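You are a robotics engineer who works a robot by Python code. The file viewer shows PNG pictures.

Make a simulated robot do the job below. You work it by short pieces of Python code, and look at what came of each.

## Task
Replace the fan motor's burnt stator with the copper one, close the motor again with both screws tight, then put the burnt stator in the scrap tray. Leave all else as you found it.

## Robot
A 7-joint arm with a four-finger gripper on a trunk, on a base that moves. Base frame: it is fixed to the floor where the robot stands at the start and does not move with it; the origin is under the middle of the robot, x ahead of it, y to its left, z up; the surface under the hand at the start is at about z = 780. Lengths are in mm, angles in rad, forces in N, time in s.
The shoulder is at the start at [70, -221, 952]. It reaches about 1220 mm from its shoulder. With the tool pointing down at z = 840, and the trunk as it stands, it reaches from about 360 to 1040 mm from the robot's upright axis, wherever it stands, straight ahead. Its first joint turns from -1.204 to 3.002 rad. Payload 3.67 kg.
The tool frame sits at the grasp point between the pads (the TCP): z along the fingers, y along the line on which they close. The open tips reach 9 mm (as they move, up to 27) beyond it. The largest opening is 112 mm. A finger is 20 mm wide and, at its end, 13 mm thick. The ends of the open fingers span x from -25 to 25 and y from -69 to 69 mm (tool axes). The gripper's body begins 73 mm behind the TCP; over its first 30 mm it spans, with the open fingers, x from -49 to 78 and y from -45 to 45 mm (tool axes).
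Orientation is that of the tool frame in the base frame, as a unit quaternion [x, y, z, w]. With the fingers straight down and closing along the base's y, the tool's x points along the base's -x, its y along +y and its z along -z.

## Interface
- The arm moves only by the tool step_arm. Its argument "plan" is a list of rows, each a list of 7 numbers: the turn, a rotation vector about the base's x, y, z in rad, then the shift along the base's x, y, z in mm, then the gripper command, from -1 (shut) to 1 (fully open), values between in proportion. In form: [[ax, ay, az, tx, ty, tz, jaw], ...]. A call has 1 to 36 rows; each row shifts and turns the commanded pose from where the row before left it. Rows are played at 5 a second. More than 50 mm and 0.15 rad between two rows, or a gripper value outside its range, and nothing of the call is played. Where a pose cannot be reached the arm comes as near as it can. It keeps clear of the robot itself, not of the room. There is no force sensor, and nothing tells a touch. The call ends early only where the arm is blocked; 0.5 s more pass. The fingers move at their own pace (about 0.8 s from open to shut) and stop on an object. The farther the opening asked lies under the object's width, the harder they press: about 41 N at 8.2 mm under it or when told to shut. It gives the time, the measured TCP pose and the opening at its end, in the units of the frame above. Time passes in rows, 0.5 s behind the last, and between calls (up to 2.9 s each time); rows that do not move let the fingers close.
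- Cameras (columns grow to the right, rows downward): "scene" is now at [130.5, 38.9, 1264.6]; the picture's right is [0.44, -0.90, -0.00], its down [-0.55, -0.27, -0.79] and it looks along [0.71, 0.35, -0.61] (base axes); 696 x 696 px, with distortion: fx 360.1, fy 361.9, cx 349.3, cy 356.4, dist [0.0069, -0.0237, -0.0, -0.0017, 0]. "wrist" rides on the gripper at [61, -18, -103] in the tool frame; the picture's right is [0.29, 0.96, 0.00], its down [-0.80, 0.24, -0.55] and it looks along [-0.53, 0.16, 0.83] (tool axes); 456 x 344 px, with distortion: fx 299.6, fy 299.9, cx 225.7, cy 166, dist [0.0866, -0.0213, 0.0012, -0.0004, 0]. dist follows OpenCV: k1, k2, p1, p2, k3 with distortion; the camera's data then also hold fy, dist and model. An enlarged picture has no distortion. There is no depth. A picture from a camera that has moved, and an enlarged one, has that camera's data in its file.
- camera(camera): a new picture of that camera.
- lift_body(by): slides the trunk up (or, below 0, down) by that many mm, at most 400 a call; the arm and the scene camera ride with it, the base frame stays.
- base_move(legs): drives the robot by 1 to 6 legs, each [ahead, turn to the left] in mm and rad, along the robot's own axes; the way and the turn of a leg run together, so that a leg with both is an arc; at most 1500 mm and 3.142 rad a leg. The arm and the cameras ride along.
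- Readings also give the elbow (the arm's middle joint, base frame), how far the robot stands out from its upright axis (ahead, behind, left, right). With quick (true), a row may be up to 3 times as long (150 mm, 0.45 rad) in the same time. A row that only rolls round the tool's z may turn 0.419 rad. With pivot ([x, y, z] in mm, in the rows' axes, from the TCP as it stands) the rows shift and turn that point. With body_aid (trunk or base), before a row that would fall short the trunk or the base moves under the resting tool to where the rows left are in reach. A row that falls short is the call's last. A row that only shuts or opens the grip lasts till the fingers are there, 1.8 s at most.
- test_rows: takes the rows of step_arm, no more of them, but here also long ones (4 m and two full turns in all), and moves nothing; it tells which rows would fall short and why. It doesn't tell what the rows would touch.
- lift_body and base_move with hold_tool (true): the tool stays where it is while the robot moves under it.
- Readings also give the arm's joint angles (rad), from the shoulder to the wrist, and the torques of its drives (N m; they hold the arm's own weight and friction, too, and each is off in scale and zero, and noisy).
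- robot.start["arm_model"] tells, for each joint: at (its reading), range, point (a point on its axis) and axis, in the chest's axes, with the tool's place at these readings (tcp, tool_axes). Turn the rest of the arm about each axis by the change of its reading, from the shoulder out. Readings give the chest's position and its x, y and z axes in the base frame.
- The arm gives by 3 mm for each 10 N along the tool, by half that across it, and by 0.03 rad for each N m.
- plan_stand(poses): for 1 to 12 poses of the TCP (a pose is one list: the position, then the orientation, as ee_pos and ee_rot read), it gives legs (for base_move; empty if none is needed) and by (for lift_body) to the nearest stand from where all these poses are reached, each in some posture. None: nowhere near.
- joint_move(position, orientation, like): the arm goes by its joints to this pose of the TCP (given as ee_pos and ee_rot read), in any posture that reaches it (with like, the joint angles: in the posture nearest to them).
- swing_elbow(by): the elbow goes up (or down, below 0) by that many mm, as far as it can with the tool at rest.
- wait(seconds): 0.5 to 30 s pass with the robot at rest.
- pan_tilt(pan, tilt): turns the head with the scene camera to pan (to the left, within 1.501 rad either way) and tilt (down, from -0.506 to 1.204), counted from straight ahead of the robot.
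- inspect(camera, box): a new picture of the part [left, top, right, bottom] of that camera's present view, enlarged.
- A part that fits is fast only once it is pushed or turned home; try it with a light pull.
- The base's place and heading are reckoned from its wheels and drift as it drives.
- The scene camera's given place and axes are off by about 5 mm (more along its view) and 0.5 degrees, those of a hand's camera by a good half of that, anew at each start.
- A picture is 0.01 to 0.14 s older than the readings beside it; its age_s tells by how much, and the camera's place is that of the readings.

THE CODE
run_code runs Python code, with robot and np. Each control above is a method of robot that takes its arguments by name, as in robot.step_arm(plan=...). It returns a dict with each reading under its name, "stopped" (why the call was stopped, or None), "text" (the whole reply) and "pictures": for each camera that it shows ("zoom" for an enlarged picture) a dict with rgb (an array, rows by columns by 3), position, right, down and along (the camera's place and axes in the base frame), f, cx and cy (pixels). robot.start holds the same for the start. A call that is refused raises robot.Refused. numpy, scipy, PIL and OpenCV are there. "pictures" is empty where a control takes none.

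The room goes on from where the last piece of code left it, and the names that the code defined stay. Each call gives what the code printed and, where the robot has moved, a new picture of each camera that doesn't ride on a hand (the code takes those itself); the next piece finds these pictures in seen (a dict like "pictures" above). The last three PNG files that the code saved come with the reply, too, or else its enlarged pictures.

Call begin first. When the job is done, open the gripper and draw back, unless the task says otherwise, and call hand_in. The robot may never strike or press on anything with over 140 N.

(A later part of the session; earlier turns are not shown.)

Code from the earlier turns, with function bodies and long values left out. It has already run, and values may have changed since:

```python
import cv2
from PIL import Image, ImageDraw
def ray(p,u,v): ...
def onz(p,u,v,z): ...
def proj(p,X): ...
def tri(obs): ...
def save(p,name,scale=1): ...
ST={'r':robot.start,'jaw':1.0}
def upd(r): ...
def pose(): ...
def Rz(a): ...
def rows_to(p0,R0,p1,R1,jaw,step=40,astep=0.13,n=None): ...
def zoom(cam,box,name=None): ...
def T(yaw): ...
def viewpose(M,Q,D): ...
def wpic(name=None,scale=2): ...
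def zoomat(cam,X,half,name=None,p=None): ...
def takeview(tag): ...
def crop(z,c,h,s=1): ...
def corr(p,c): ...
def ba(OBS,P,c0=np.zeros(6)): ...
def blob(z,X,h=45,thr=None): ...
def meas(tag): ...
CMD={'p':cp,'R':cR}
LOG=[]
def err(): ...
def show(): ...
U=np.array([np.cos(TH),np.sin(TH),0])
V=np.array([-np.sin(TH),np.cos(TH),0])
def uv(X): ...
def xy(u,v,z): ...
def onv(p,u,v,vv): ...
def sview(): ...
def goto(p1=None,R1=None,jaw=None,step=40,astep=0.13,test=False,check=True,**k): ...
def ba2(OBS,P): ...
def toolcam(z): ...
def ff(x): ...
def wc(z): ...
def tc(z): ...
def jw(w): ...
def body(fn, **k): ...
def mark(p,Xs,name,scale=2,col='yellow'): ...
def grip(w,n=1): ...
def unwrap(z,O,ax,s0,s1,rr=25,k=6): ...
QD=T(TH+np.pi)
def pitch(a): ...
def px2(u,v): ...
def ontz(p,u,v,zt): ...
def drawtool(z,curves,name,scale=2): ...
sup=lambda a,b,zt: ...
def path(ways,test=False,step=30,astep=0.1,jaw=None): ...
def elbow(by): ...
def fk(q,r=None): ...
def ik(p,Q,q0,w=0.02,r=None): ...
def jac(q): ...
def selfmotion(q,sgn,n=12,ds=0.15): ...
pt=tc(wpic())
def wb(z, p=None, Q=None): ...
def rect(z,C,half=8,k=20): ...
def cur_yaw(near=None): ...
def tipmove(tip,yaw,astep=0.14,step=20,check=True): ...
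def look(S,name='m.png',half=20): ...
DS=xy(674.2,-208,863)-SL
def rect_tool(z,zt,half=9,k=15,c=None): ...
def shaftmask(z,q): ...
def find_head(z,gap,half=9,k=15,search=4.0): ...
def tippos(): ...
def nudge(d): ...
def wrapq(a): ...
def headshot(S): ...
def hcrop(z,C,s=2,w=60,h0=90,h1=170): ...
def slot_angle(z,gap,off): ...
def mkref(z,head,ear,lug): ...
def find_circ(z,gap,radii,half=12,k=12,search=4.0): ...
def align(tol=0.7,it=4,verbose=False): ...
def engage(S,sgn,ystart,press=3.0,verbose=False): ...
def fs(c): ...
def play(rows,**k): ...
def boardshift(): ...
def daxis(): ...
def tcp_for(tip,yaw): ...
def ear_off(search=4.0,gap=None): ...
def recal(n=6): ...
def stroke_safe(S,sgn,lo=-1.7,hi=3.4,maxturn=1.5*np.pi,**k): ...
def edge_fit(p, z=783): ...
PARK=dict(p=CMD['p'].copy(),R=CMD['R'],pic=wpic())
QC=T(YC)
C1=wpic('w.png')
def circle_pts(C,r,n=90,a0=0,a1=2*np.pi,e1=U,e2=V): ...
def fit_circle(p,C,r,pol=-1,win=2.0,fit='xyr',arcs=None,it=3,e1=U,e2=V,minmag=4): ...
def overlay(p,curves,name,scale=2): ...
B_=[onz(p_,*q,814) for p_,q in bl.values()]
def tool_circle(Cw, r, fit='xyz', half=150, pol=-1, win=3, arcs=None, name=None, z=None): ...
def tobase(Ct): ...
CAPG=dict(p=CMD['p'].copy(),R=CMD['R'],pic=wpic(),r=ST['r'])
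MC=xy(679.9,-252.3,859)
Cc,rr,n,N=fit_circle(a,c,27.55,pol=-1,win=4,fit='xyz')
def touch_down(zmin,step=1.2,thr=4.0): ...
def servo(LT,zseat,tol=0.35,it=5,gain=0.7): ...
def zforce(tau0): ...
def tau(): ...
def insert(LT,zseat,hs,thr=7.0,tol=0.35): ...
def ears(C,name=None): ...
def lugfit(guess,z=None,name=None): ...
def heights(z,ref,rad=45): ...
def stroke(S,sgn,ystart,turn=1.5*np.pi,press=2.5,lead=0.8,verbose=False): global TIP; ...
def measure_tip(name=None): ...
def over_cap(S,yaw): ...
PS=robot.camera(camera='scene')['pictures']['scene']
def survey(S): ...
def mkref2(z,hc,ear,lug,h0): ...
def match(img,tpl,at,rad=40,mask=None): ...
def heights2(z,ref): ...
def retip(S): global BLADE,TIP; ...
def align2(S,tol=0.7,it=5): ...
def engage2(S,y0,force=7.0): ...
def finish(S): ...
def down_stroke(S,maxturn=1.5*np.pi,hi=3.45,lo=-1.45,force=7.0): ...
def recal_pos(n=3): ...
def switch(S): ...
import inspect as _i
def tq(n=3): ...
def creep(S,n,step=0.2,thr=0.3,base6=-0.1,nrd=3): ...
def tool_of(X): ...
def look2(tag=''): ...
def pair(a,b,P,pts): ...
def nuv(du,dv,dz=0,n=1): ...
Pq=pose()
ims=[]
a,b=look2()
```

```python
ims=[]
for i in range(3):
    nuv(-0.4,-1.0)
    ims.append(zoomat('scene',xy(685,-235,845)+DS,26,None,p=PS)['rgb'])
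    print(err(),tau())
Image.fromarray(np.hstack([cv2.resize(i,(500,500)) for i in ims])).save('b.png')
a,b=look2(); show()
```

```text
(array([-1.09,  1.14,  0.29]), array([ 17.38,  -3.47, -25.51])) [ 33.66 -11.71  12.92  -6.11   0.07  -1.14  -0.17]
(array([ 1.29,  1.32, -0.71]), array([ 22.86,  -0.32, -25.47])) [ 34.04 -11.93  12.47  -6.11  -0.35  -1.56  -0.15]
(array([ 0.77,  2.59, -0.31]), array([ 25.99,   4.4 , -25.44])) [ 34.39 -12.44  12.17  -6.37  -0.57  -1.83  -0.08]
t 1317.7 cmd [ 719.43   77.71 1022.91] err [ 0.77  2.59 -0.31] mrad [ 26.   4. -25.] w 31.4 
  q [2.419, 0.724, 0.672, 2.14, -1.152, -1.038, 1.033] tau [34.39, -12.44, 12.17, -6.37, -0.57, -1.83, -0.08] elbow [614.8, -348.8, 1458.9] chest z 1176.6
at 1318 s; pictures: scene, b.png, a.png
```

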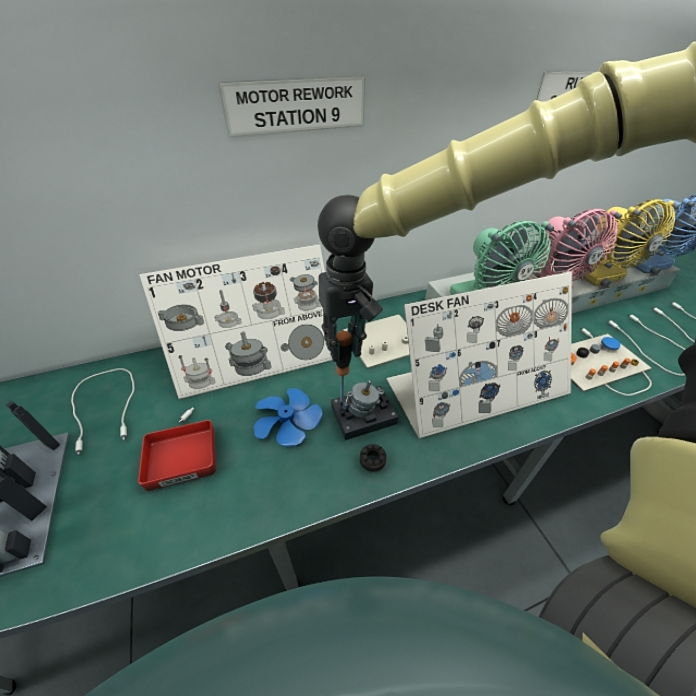

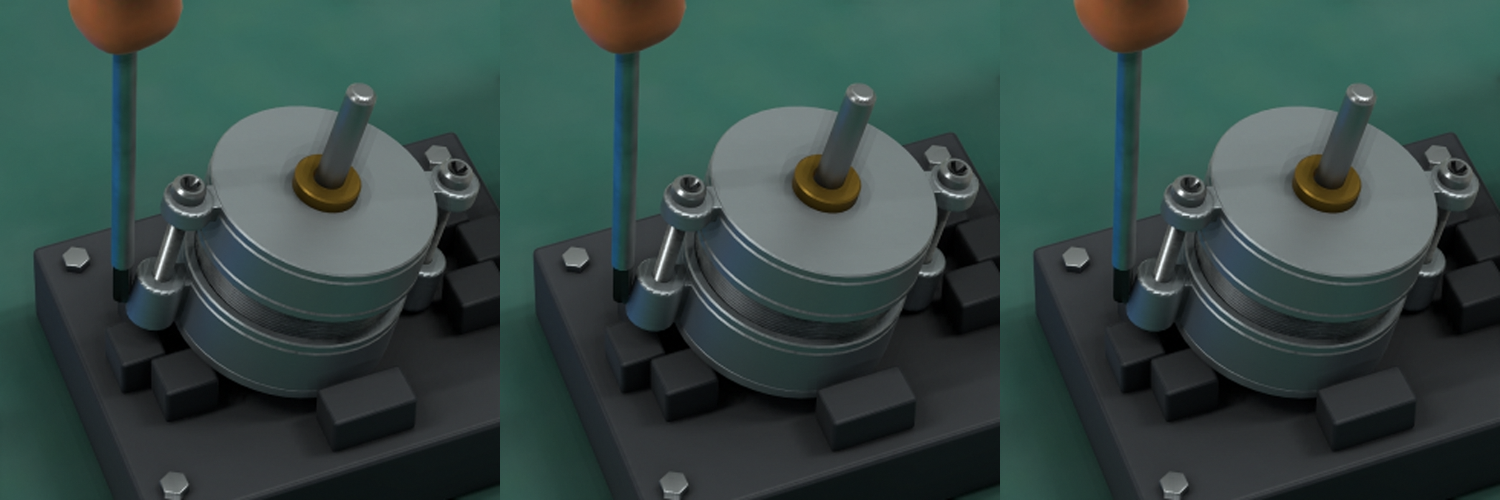

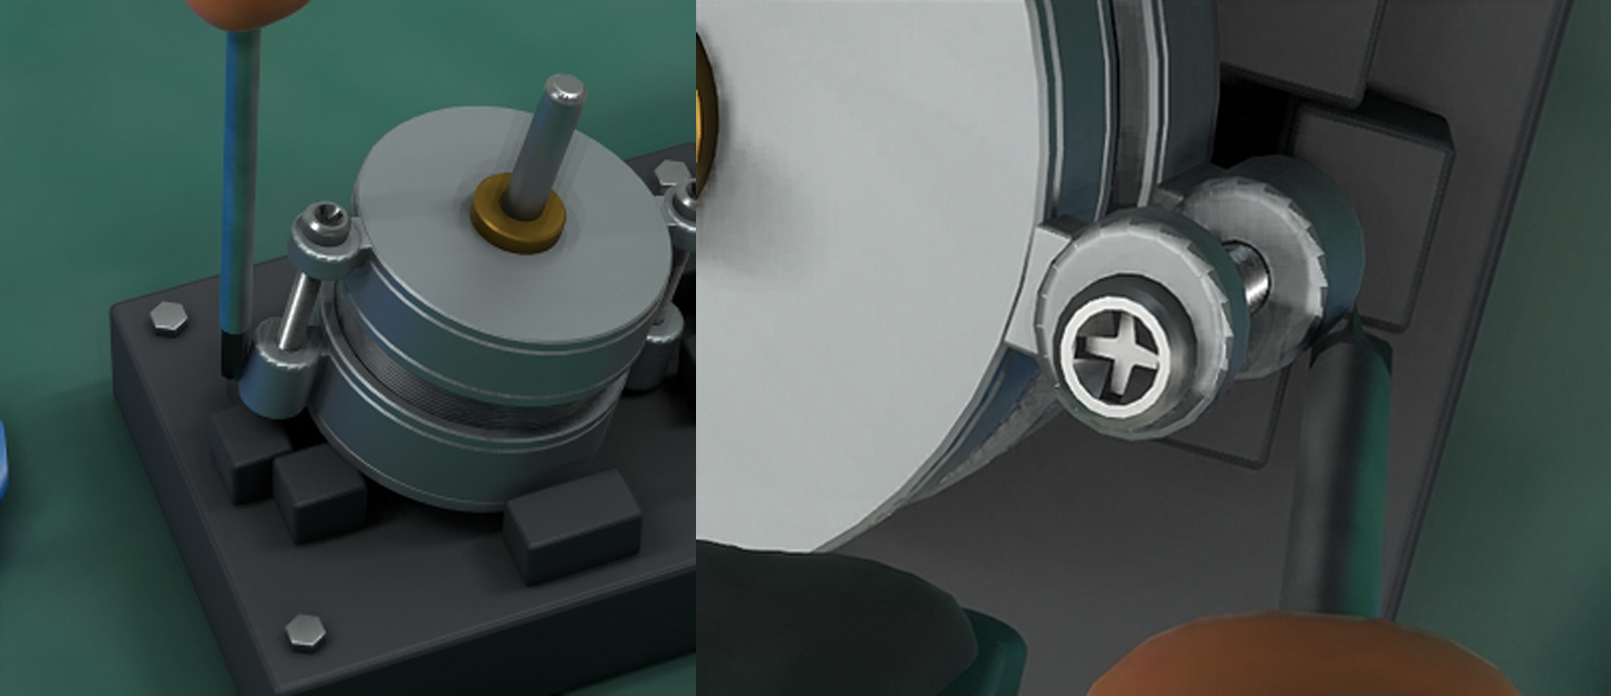

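```python
ims=[]
for i in range(3):
    nuv(-0.3,-1.0)
    ims.append(zoomat('scene',xy(685,-235,845)+DS,26,None,p=PS)['rgb'])
    print(err(),tau())
    if abs(tau()[5])>3.0 or abs(tau()[5])<0.8: break
Image.fromarray(np.hstack([cv2.resize(i,(500,500)) for i in ims])).save('b.png')
a,b=look2(); show()
```

```text
(array([ 0.55,  4.03, -0.31]), array([ 25.99,   4.4 , -25.44])) [ 34.64 -12.33  11.91  -6.41  -0.46  -1.95  -0.14]
(array([1.04, 2.67, 0.19]), array([ 29.91,   5.19, -25.42])) [ 34.41 -12.73  11.67  -5.79  -0.63  -2.04  -0.08]
(array([1.23, 3.41, 0.19]), array([ 29.91,   5.19, -25.42])) [ 33.96 -12.22  11.99  -6.91  -0.53  -2.11  -0.09]
t 1319.0 cmd [ 719.77   74.59 1022.91] err [1.23 3.41 0.19] mrad [ 30.   5. -25.] w 31.4 
  q [2.421, 0.73, 0.668, 2.14, -1.152, -1.038, 1.028] tau [33.96, -12.22, 11.99, -6.91, -0.53, -2.11, -0.09] elbow [611.1, -345.5, 1459.7] chest z 1176.6
at 1319 s; pictures: scene, b.png, a.png
```

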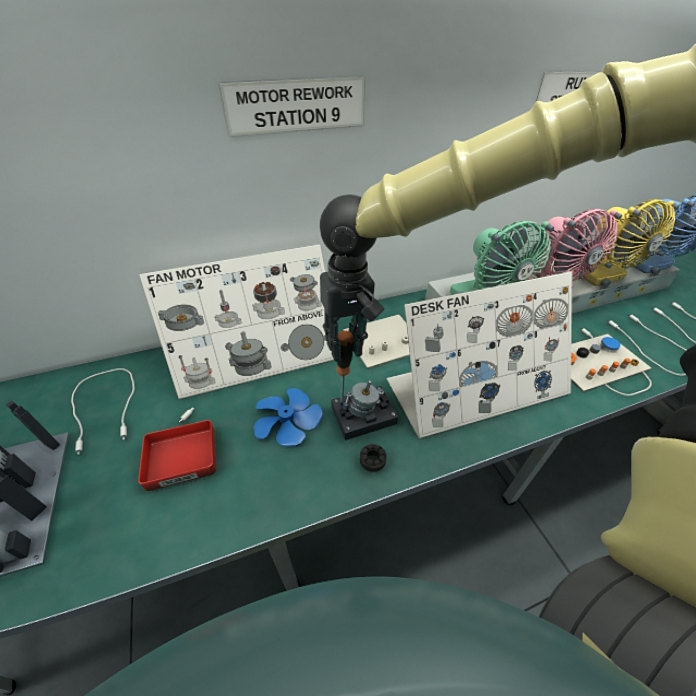

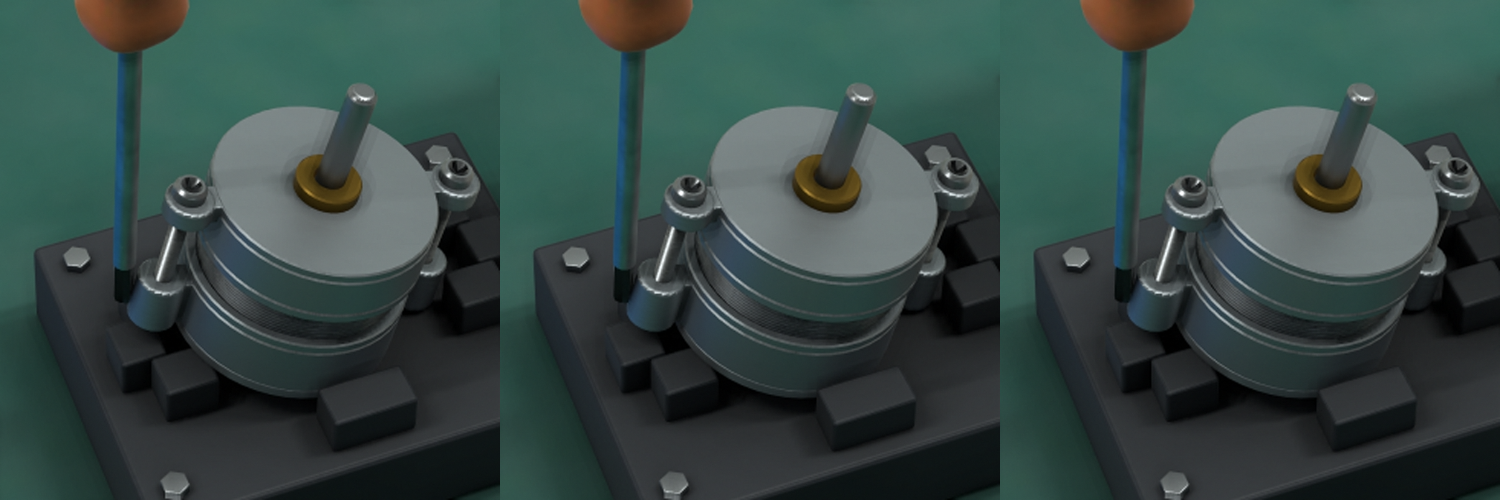

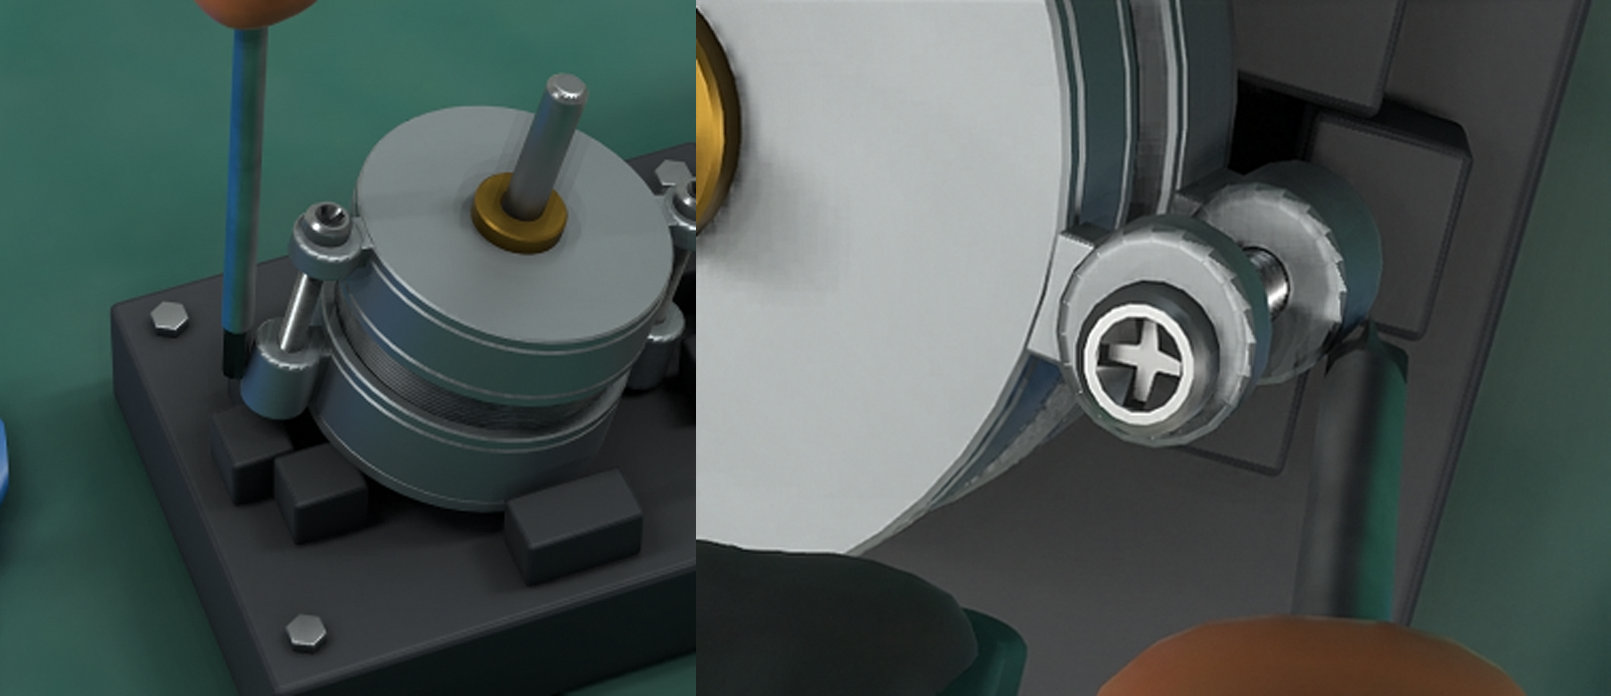

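```python
nuv(3,9,0,3); nuv(1,8,0,2)
a,b=look2(); 
tipmove(np.r_[tippos()[:2],925],0.4,step=15)
show()
```

```text
t 1324.6 cmd [ 716.84   91.81 1112.51] err [ 0.06 -0.21  0.49] mrad [  0.  -1. -24.] w 31.4 
  q [2.512, 0.705, 0.749, 2.084, -1.018, -1.19, 0.988] tau [34.1, -12.87, 15.13, -9.22, 0.13, -0.02, -0.1] elbow [588.3, -345.6, 1490.5] chest z 1175.7
at 1325 s; pictures: scene, a.png
```

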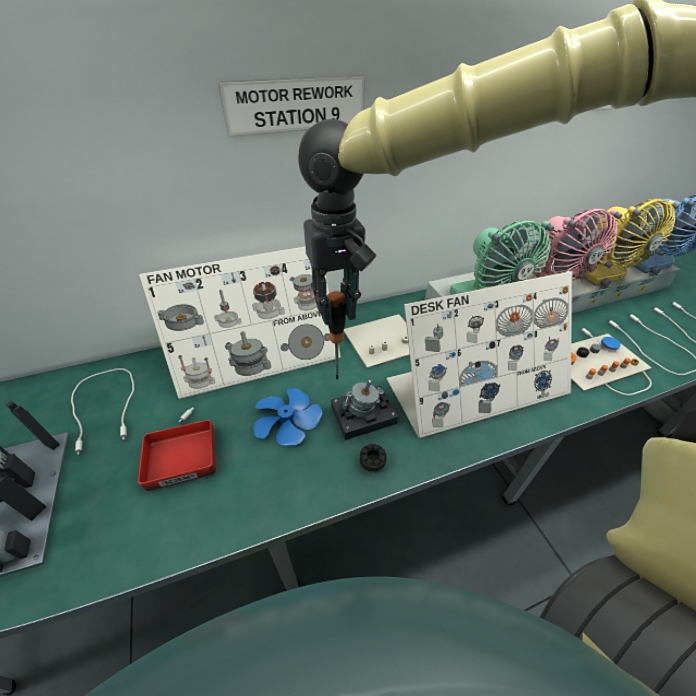

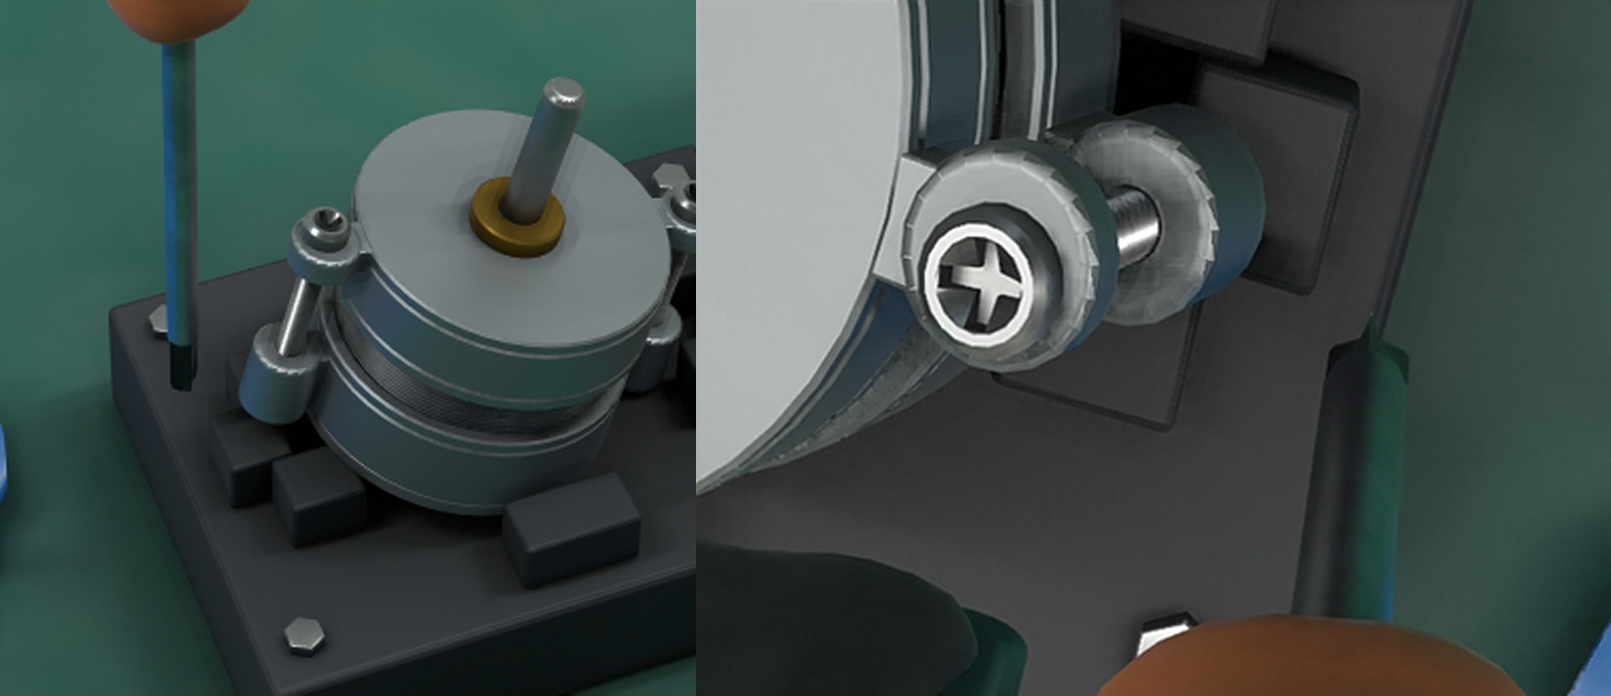

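```python
import linecache,re
keys=sorted([k for k in linecache.cache if re.fullmatch(r'code\d+',k)],key=lambda s:int(s[4:]))
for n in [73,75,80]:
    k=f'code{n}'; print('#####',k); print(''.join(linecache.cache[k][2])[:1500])
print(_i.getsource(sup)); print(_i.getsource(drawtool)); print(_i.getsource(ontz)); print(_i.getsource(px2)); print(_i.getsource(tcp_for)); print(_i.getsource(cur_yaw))
print(CAPG['p'],uv(CAPG['p']),CAPG['R'].as_matrix(),CAPG['C'],CAPG['r']['gripper_width'],CAPG['r']['joint angles'],CAPG['r']['chest position'])
print(PARK['p'],uv(PARK['p']))
```

```text
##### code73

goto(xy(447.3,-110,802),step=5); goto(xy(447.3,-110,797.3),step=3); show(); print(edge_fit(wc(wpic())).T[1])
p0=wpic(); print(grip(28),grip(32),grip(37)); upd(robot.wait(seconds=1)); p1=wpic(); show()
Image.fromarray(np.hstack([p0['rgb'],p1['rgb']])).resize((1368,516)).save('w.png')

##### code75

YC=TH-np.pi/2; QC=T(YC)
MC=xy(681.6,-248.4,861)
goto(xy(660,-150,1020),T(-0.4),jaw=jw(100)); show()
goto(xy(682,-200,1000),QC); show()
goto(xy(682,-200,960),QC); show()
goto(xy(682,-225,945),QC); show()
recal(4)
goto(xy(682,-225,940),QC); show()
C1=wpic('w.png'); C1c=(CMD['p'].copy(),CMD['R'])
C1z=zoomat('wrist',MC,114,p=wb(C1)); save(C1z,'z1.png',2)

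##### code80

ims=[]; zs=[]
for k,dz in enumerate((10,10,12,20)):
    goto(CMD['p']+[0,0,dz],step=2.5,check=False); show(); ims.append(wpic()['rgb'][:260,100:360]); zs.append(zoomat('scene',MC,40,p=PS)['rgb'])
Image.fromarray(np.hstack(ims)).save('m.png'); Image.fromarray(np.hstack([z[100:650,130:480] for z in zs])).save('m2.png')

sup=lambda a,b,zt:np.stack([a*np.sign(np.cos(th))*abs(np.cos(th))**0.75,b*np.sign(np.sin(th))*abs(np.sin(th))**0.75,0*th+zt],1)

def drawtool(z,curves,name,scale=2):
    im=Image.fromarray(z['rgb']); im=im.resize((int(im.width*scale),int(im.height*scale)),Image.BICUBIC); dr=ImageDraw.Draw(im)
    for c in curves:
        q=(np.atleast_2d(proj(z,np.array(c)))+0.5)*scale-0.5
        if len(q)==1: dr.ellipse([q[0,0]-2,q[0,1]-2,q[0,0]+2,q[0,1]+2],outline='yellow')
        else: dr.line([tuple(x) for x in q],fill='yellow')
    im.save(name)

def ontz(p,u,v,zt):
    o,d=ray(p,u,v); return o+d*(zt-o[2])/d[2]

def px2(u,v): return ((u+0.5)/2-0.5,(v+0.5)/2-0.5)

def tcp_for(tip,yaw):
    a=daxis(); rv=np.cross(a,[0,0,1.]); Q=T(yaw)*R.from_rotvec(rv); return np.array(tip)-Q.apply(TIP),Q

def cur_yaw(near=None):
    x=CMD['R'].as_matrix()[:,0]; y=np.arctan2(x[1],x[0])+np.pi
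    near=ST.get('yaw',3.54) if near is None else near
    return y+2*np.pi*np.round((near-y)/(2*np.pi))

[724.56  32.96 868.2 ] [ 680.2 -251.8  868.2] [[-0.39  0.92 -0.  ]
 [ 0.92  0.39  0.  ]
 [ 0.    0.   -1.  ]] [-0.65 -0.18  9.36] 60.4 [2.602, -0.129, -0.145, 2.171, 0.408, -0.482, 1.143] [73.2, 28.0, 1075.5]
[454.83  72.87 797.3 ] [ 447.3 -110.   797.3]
at 1325 s; pictures: none, as the robot has not moved
```

```python
goto(xy(640,-110,1115),T(1.2)); goto(xy(620,-80,1110),T(2.4)); show()
body(robot.lift_body,by=-100,hold_tool=True); LOG.clear()
goto(xy(620,-80,1110),T(2.4)); show()
upd(robot.pan_tilt(pan=0.0,tilt=0.656))
r=body(robot.base_move,legs=[[-310,0]]); LOG.clear(); print(r['stopped'])
goto(xy(400,-60,1100),T(3.0)); show()
goto(xy(470,-50,1090),QD); show()
goto(xy(500,-20,1060),pitch(0.45)); show()
recal(3)
QP=pitch(np.pi/2-0.104)
w=[(xy(510,-10,980),pitch(0.9)),(xy(510,-40,910),pitch(1.3)),(xy(470,-110,870),pitch(1.45)),(xy(445,-110,835),QP),(xy(447,-110,797),QP)]
print(path(w,test=True))
z=zoomat('wrist',[0,0,50],110,p=pt); drawtool(tc(z),[sup(15.5,16.5,-2),sup(15.5,16.5,37),[[0,0,-14]],[[0,0,187]],[[7.7,4.6,187]]],'z1.png')
```

```text
t 1329.6 cmd [ 602.21  167.75 1110.  ] err [ 1.59  0.15 -2.  ] mrad [  2.  -5. -25.] w 31.4 
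  q [2.265, 0.67, 1.148, 2.206, -1.11, -1.307, -0.635] tau [35.36, -6.9, 15.63, -7.41, 0.11, -0.01, -0.09] elbow [650.1, -295.8, 1441.3] chest z 1177.0
[76.6, 31.9, 0.381] [77.2, 28.9, 1078.1]
t 1332.4 cmd [ 602.21  167.75 1110.  ] err [-1.01 -0.65 -1.4 ] mrad [0. 6. 3.] w 31.4 
  q [2.351, 0.679, 1.243, 2.117, -0.96, -1.445, -0.724] tau [33.67, -7.08, 15.33, -9.66, -0.11, 0.11, -0.04] elbow [623.8, -309.1, 1369.4] chest z 1078.1
[-207.7, -82.4, 0.376] [-206.9, -82.7, 1077.4]
None
t 1337.9 cmd [ 391.79  100.5  1100.  ] err [-0.69 -2.    1.1 ] mrad [ 0.  2. -1.] w 31.4 
  q [2.204, 0.616, 1.306, 1.932, -1.052, -1.511, -1.391] tau [39.97, -5.22, 17.04, -8.12, -0.04, 0.16, -0.08] elbow [376.9, -382.8, 1335.3] chest z 1077.6
t 1339.4 cmd [ 452.37  136.97 1090.  ] err [-2.77 -3.97  1.1 ] mrad [-1.  6. -1.] w 31.4 
  q [2.093, 0.562, 1.363, 1.775, -1.122, -1.567, -1.998] tau [43.55, -3.13, 18.33, -6.84, -0.04, 0.07, -0.05] elbow [404.6, -348.1, 1297.8] chest z 1078.1
t 1340.6 cmd [ 468.32  176.29 1060.  ] err [-0.82 -1.79  2.7 ] mrad [-7.  2. -3.] w 31.4 
  q [2.122, 0.546, 1.299, 1.948, -1.566, -1.332, -1.775] tau [41.23, -4.05, 18.36, -7.04, -0.67, 0.32, -0.09] elbow [401.5, -340.6, 1310.3] chest z 1077.5
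recal [-1.43 -2.59  1.63] [-1.67 -4.19  0.69] sd [3.15 1.62 0.45] 3
every row is in reach
at 1341 s; pictures: scene, z1.png
```

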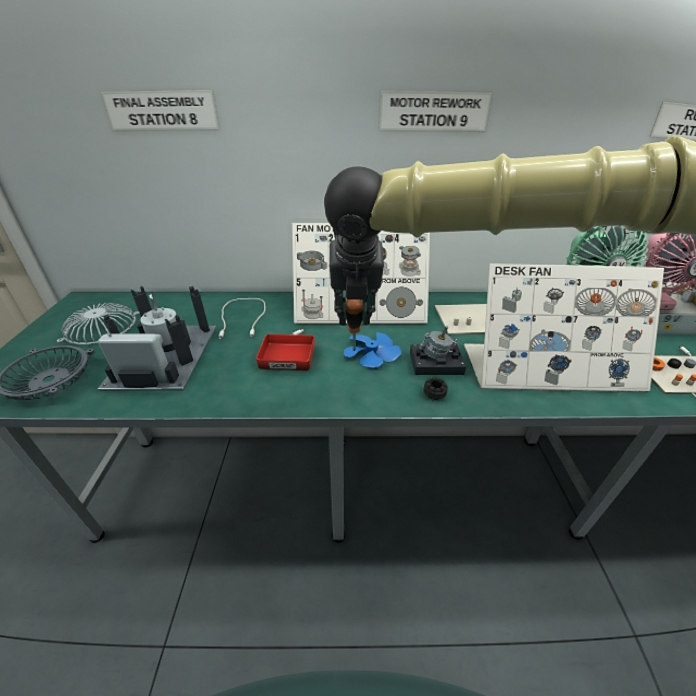

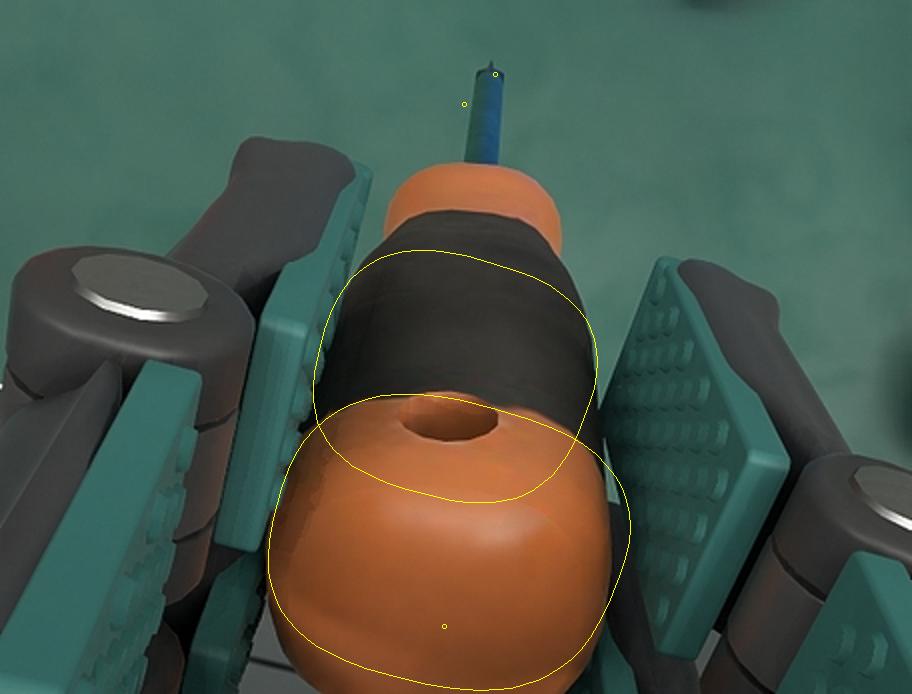

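```python
path([(xy(510,-10,980),pitch(0.9)),(xy(510,-40,910),pitch(1.3)),(xy(470,-110,870),pitch(1.45)),(xy(445,-110,835),QP)]); show()
goto(xy(445,-110,812),step=10); show()
E3=wpic('w.png'); print(edge_fit(wc(E3)).T, uv(pose()[0]))
```

```text
t 1344.8 cmd [452.71  71.97 835.  ] err [-2.21  2.73 -2.3 ] mrad [ 0. -3.  3.] w 31.4 
  q [2.176, -0.262, 0.169, 2.346, -2.859, -1.653, 0.058] tau [37.93, 5.63, -2.0, 1.29, 0.23, -2.06, -0.06] elbow [291.3, 27.6, 1333.2] chest z 1077.4
t 1345.8 cmd [452.71  71.97 812.  ] err [-1.51  3.23 -0.6 ] mrad [ 0. -3.  3.] w 31.4 
  q [2.126, -0.271, 0.154, 2.323, -2.859, -1.677, 0.068] tau [39.43, 5.32, -1.15, 1.19, 0.2, -1.93, -0.11] elbow [296.3, 34.5, 1308.7] chest z 1077.4
[[-245.   -230.   -215.   -200.   -185.   -170.   -155.   -140.   -125.   -110.    -95.    -80.    -65.    -50.    -35.    -20.  ]
 [ 481.    480.25  480.5   480.5   509.75  474.5   456.5   494.75  504.25  508.5   507.    498.5   460.25  482.5   482.5   482.5 ]
 [ 169.    182.    209.    203.     85.     52.     46.     28.    238.    220.    139.     70.     88.    179.    169.    183.  ]] [ 444.87 -106.44  811.4 ]
at 1346 s; pictures: scene, w.png
```

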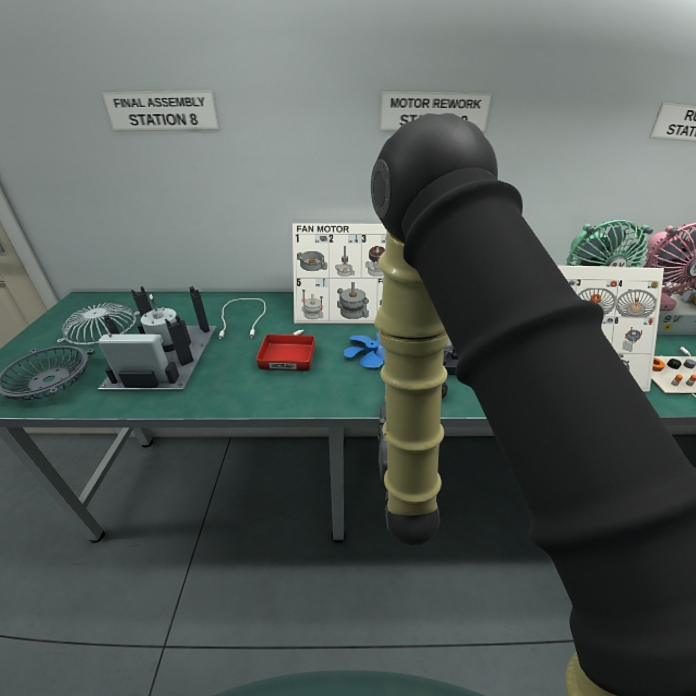

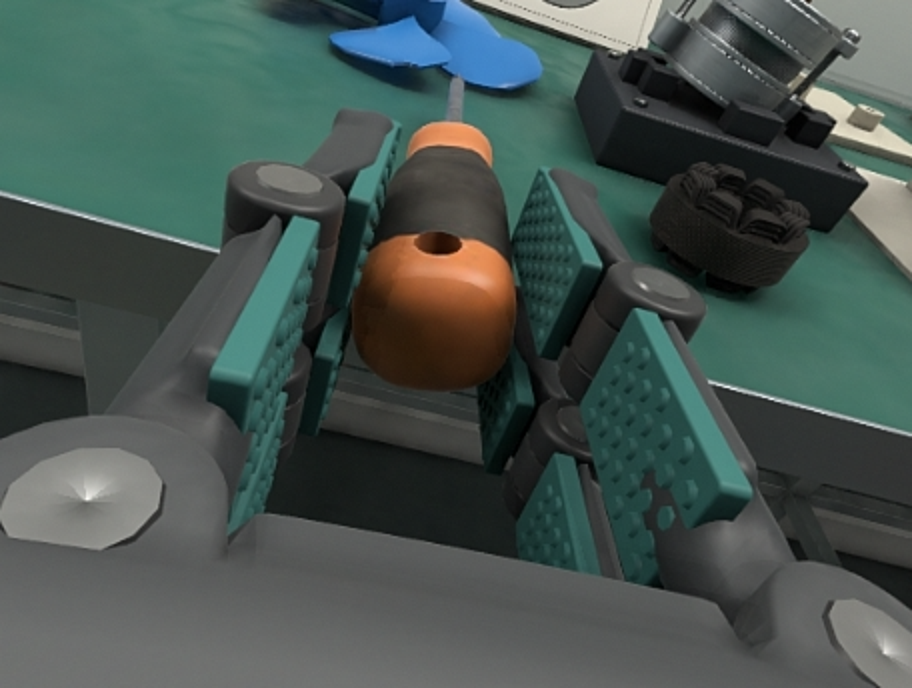

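```python
zs=zoom('wrist',[310,0,430,90],None); Image.fromarray(cv2.resize(zs['rgb'],None,fx=2,fy=2,interpolation=cv2.INTER_CUBIC)).save('z1.png')
goto(xy(451,-112,802),step=5); goto(xy(451,-112,797.5),step=3); show(); print(edge_fit(wc(wpic())).T[1],uv(pose()[0]))
p0=wpic(); print(grip(28),grip(32),grip(37)); upd(robot.wait(seconds=1)); p1=wpic(); show()
Image.fromarray(np.hstack([p0['rgb'],p1['rgb']])).resize((1368,516)).save('w.png')
```

```text
t 1347.5 cmd [459.01  72.47 797.5 ] err [-2.11  1.13  0.9 ] mrad [-1. -5. -1.] w 31.4 
  q [2.093, -0.281, 0.133, 2.295, -2.859, -1.679, 0.082] tau [37.71, 3.35, -0.59, 1.61, 0.04, -1.57, -0.03] elbow [304.7, 39.9, 1296.7] chest z 1080.2
[479.5  480.   479.5  480.   500.75 479.25 470.5  487.25 491.25 480.   506.75 509.   481.5  481.5 ] [ 449.49 -110.14  798.4 ]
31.4 32.2 36.3
t 1350.6 cmd [459.01  72.47 797.5 ] err [-1.01  2.33 -0.6 ] mrad [ 2. -4.  2.] w 36.3 
  q [2.091, -0.281, 0.131, 2.293, -2.861, -1.681, 0.084] tau [39.05, 4.38, -1.5, 1.43, 0.22, -1.75, -0.1] elbow [302.5, 42.0, 1295.7] chest z 1080.2
at 1351 s; pictures: scene, z1.png, w.png
```

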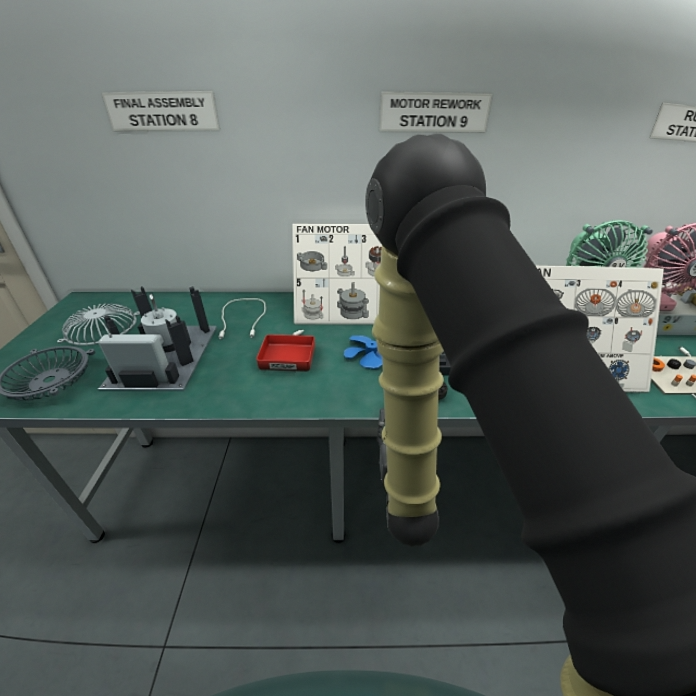

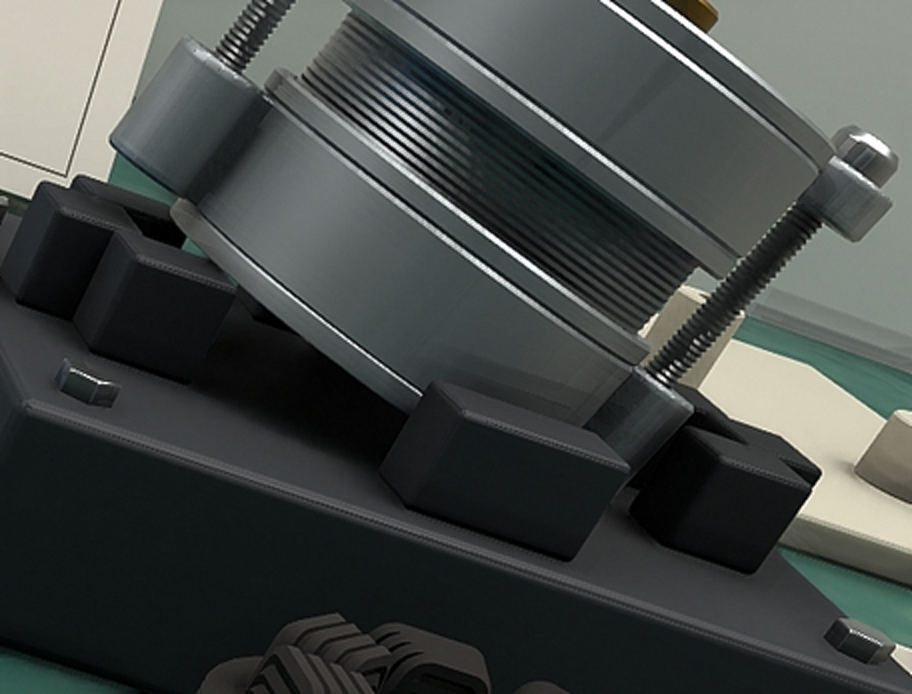

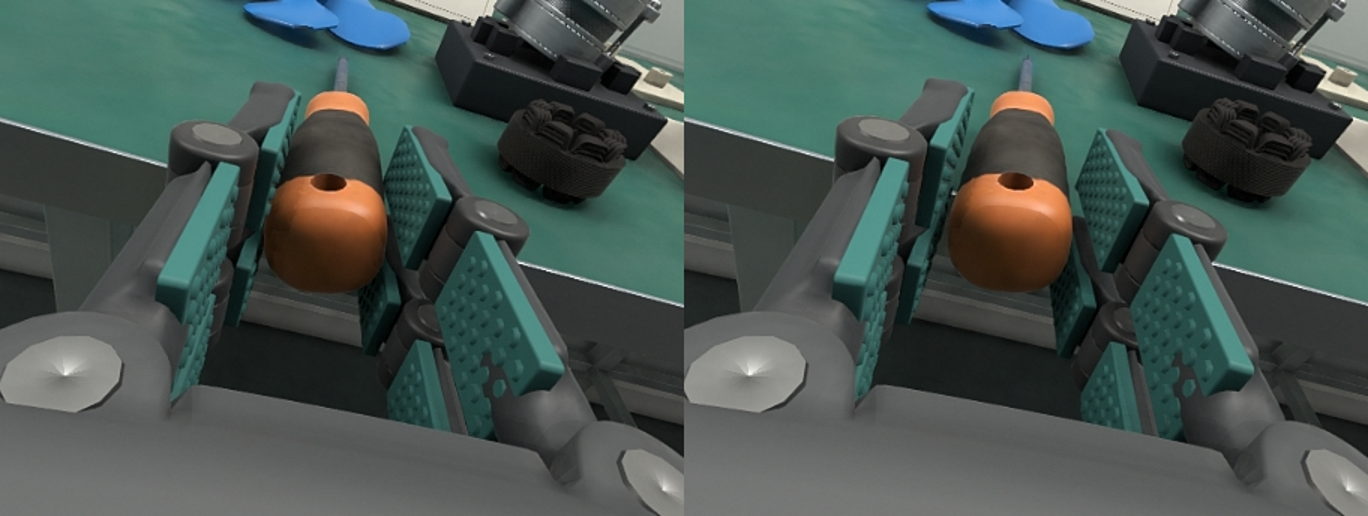

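```python
grip(56); upd(robot.wait(seconds=1)); PARK=dict(p=CMD['p'].copy(),R=CMD['R'],pic=wpic())
goto(xy(449,-112,820),step=8); 
path([(xy(450,-110,850),QP),(xy(470,-110,875),pitch(1.45))]); PARK['pic2']=wpic('w.png')
path([(xy(510,-40,910),pitch(1.3)),(xy(510,-10,980),pitch(0.9))]); show()
elbow(-60)
path([(xy(500,-20,1030),pitch(0.45)),(xy(470,-50,1030),QD)]); show()
goto(xy(320,-80,1030),T(0.4)); show()
u0=uv(ST['r']['chest position'])[0]
r=body(robot.base_move,legs=[[float(81-u0),0]]); LOG.clear()
upd(robot.pan_tilt(pan=-0.35,tilt=0.70)); show(); print(uv(CMD['p']))
```

```text
t 1356.7 cmd [473.64 189.39 980.  ] err [ 0.86  1.31 -1.8 ] mrad [ 5. -4. -5.] w 55.4 
  q [2.66, -0.126, 0.422, 2.157, -2.34, -0.538, -0.532] tau [32.83, 8.05, 1.72, -10.98, -0.36, -1.24, -0.05] elbow [159.0, -87.6, 1516.8] chest z 1078.2
t 1358.3 cmd [473.64 189.39 980.  ] err [-0.34  1.61 -1.4 ] mrad [-1. -6. -3.] w 55.4 
  q [2.461, 0.202, 0.674, 2.155, -2.206, -0.855, -0.953] tau [36.86, 1.7, 8.63, -8.68, -0.85, -0.8, -0.08] elbow [292.0, -211.5, 1459.3] chest z 1077.3
t 1360.9 cmd [ 452.37  136.97 1030.  ] err [-3.37 -0.17 -1.5 ] mrad [ 1. -4.  3.] w 55.4 
  q [2.395, 0.394, 0.846, 1.824, -0.867, -1.157, -2.176] tau [40.29, -2.85, 13.49, -10.59, -0.09, 0.02, -0.1] elbow [330.6, -295.0, 1421.4] chest z 1078.2
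t 1366.5 cmd [ 325.89   50.93 1030.  ] err [-2.29  0.77  1.2 ] mrad [1. 4. 3.] w 55.4 
  q [2.951, -0.098, 0.283, 2.183, 0.063, -0.752, 0.223] tau [22.92, 6.05, -0.99, -12.8, -0.04, -0.06, -0.1] elbow [40.7, -159.0, 1577.6] chest z 1078.7
[73.3, 30.2, 0.38] [75.2, 29.7, 1078.6]
t 1369.8 cmd [ 605.7  165.7 1030.8] err [ 0.8 -0.9  0.7] mrad [ 0. -0.  2.] w 55.4 
  q [2.951, -0.099, 0.281, 2.183, 0.066, -0.75, 0.227] tau [23.73, 7.06, -1.4, -12.73, 0.0, 0.07, -0.07] elbow [324.3, -47.9, 1577.7] chest z 1078.6
[ 622.41  -83.25 1030.8 ]
at 1370 s; pictures: scene, w.png
```

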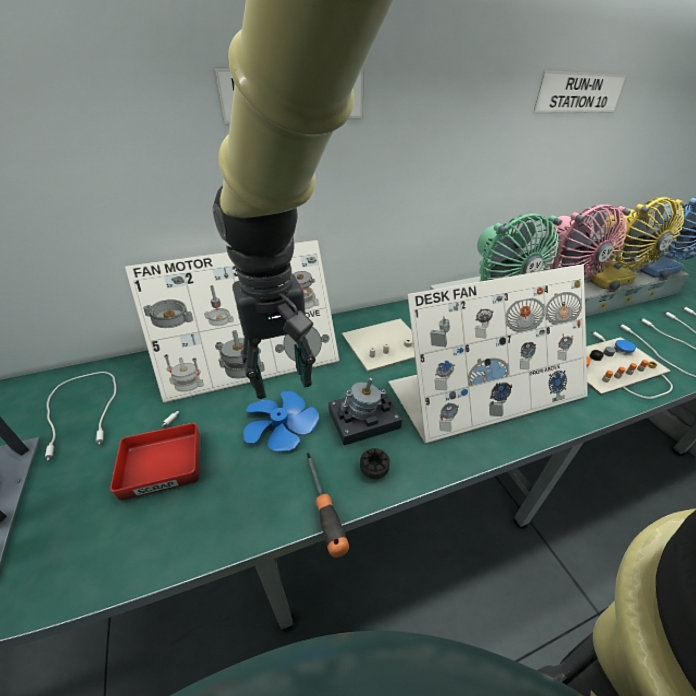

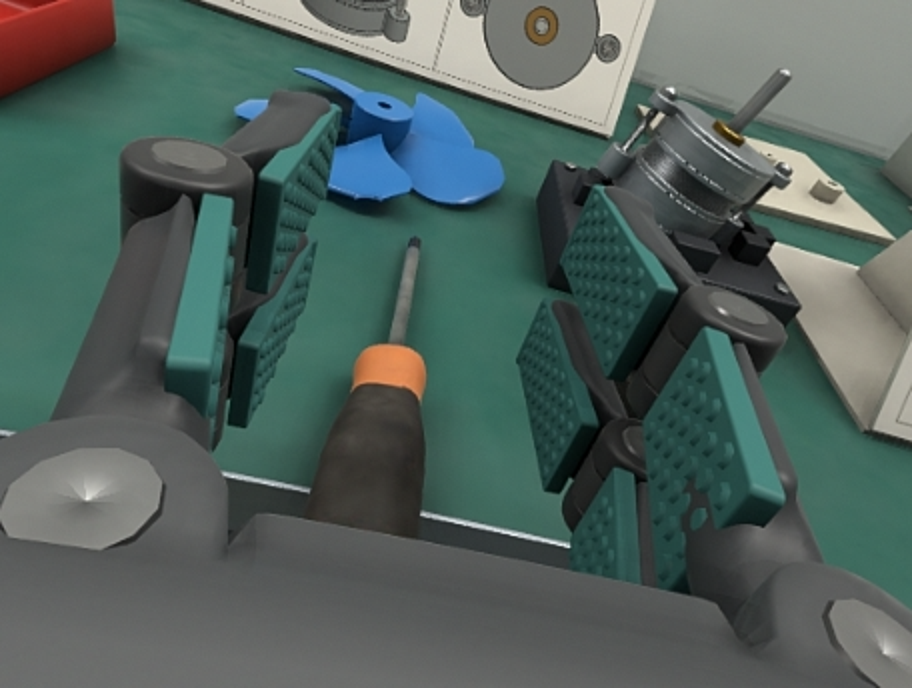

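```python
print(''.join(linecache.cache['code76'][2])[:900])
goto(xy(660,-150,1020),T(-0.4),jaw=jw(100)); show()
goto(xy(682,-200,1000),QC); show()
goto(xy(682,-200,960),QC); show()
goto(xy(682,-225,945),QC); show()
recal(4)
goto(xy(682,-225,940),QC); show()
C2=wpic(); C2c=(CMD['p'].copy(),CMD['R']); C2m=pose()
Image.fromarray(np.hstack([cv2.resize(p_['rgb'],None,fx=2,fy=2,interpolation=cv2.INTER_CUBIC) for p_ in (C1,C2)])).save('w.png')
C2z=zoomat('wrist',MC,114,p=wb(C2)); save(C2z,'z1.png',2)
print([uv(b) for b in B_],uv(np.mean(B_,0)),uv(Cc))
```

```text
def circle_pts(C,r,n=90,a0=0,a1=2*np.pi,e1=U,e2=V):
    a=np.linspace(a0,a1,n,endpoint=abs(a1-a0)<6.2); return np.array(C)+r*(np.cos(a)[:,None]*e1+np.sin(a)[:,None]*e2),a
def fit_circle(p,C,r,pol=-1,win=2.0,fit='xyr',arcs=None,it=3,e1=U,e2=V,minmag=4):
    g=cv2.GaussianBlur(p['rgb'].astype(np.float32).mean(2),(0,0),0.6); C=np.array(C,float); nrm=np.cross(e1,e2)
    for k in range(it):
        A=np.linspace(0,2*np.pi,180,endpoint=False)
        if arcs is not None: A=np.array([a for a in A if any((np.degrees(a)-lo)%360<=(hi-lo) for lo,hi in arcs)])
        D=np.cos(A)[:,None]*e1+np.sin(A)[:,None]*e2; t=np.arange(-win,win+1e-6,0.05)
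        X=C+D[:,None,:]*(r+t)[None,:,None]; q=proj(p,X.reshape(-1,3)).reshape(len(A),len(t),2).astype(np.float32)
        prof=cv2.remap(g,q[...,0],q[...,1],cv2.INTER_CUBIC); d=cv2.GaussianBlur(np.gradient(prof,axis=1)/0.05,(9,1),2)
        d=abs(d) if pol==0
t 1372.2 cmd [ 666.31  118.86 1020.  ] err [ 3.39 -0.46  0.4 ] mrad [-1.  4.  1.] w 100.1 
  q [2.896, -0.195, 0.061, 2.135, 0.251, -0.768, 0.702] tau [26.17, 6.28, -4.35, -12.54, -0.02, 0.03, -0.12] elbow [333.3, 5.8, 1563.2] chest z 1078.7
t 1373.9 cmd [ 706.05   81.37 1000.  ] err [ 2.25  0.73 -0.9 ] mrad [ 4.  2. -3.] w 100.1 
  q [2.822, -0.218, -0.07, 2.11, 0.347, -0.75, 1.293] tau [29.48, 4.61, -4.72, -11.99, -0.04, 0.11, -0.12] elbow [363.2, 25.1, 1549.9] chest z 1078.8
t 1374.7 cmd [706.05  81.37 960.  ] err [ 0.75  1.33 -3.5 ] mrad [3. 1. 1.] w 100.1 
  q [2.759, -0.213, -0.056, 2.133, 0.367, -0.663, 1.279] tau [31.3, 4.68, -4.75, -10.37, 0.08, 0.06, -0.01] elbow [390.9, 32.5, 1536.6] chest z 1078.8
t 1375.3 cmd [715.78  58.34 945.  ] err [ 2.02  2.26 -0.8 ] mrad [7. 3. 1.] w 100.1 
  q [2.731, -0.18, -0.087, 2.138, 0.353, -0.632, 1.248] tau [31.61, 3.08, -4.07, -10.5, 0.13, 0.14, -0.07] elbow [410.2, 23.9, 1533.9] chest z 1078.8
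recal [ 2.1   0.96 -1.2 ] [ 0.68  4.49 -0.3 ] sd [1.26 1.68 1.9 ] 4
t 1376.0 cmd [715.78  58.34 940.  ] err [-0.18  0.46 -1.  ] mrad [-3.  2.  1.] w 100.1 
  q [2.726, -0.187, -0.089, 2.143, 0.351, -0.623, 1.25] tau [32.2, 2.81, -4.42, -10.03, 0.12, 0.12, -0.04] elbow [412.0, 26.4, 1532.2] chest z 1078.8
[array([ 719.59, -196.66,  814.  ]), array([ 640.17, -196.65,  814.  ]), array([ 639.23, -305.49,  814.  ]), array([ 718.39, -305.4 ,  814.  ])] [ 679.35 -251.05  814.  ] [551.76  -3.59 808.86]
at 1376 s; pictures: scene, w.png, z1.png
```

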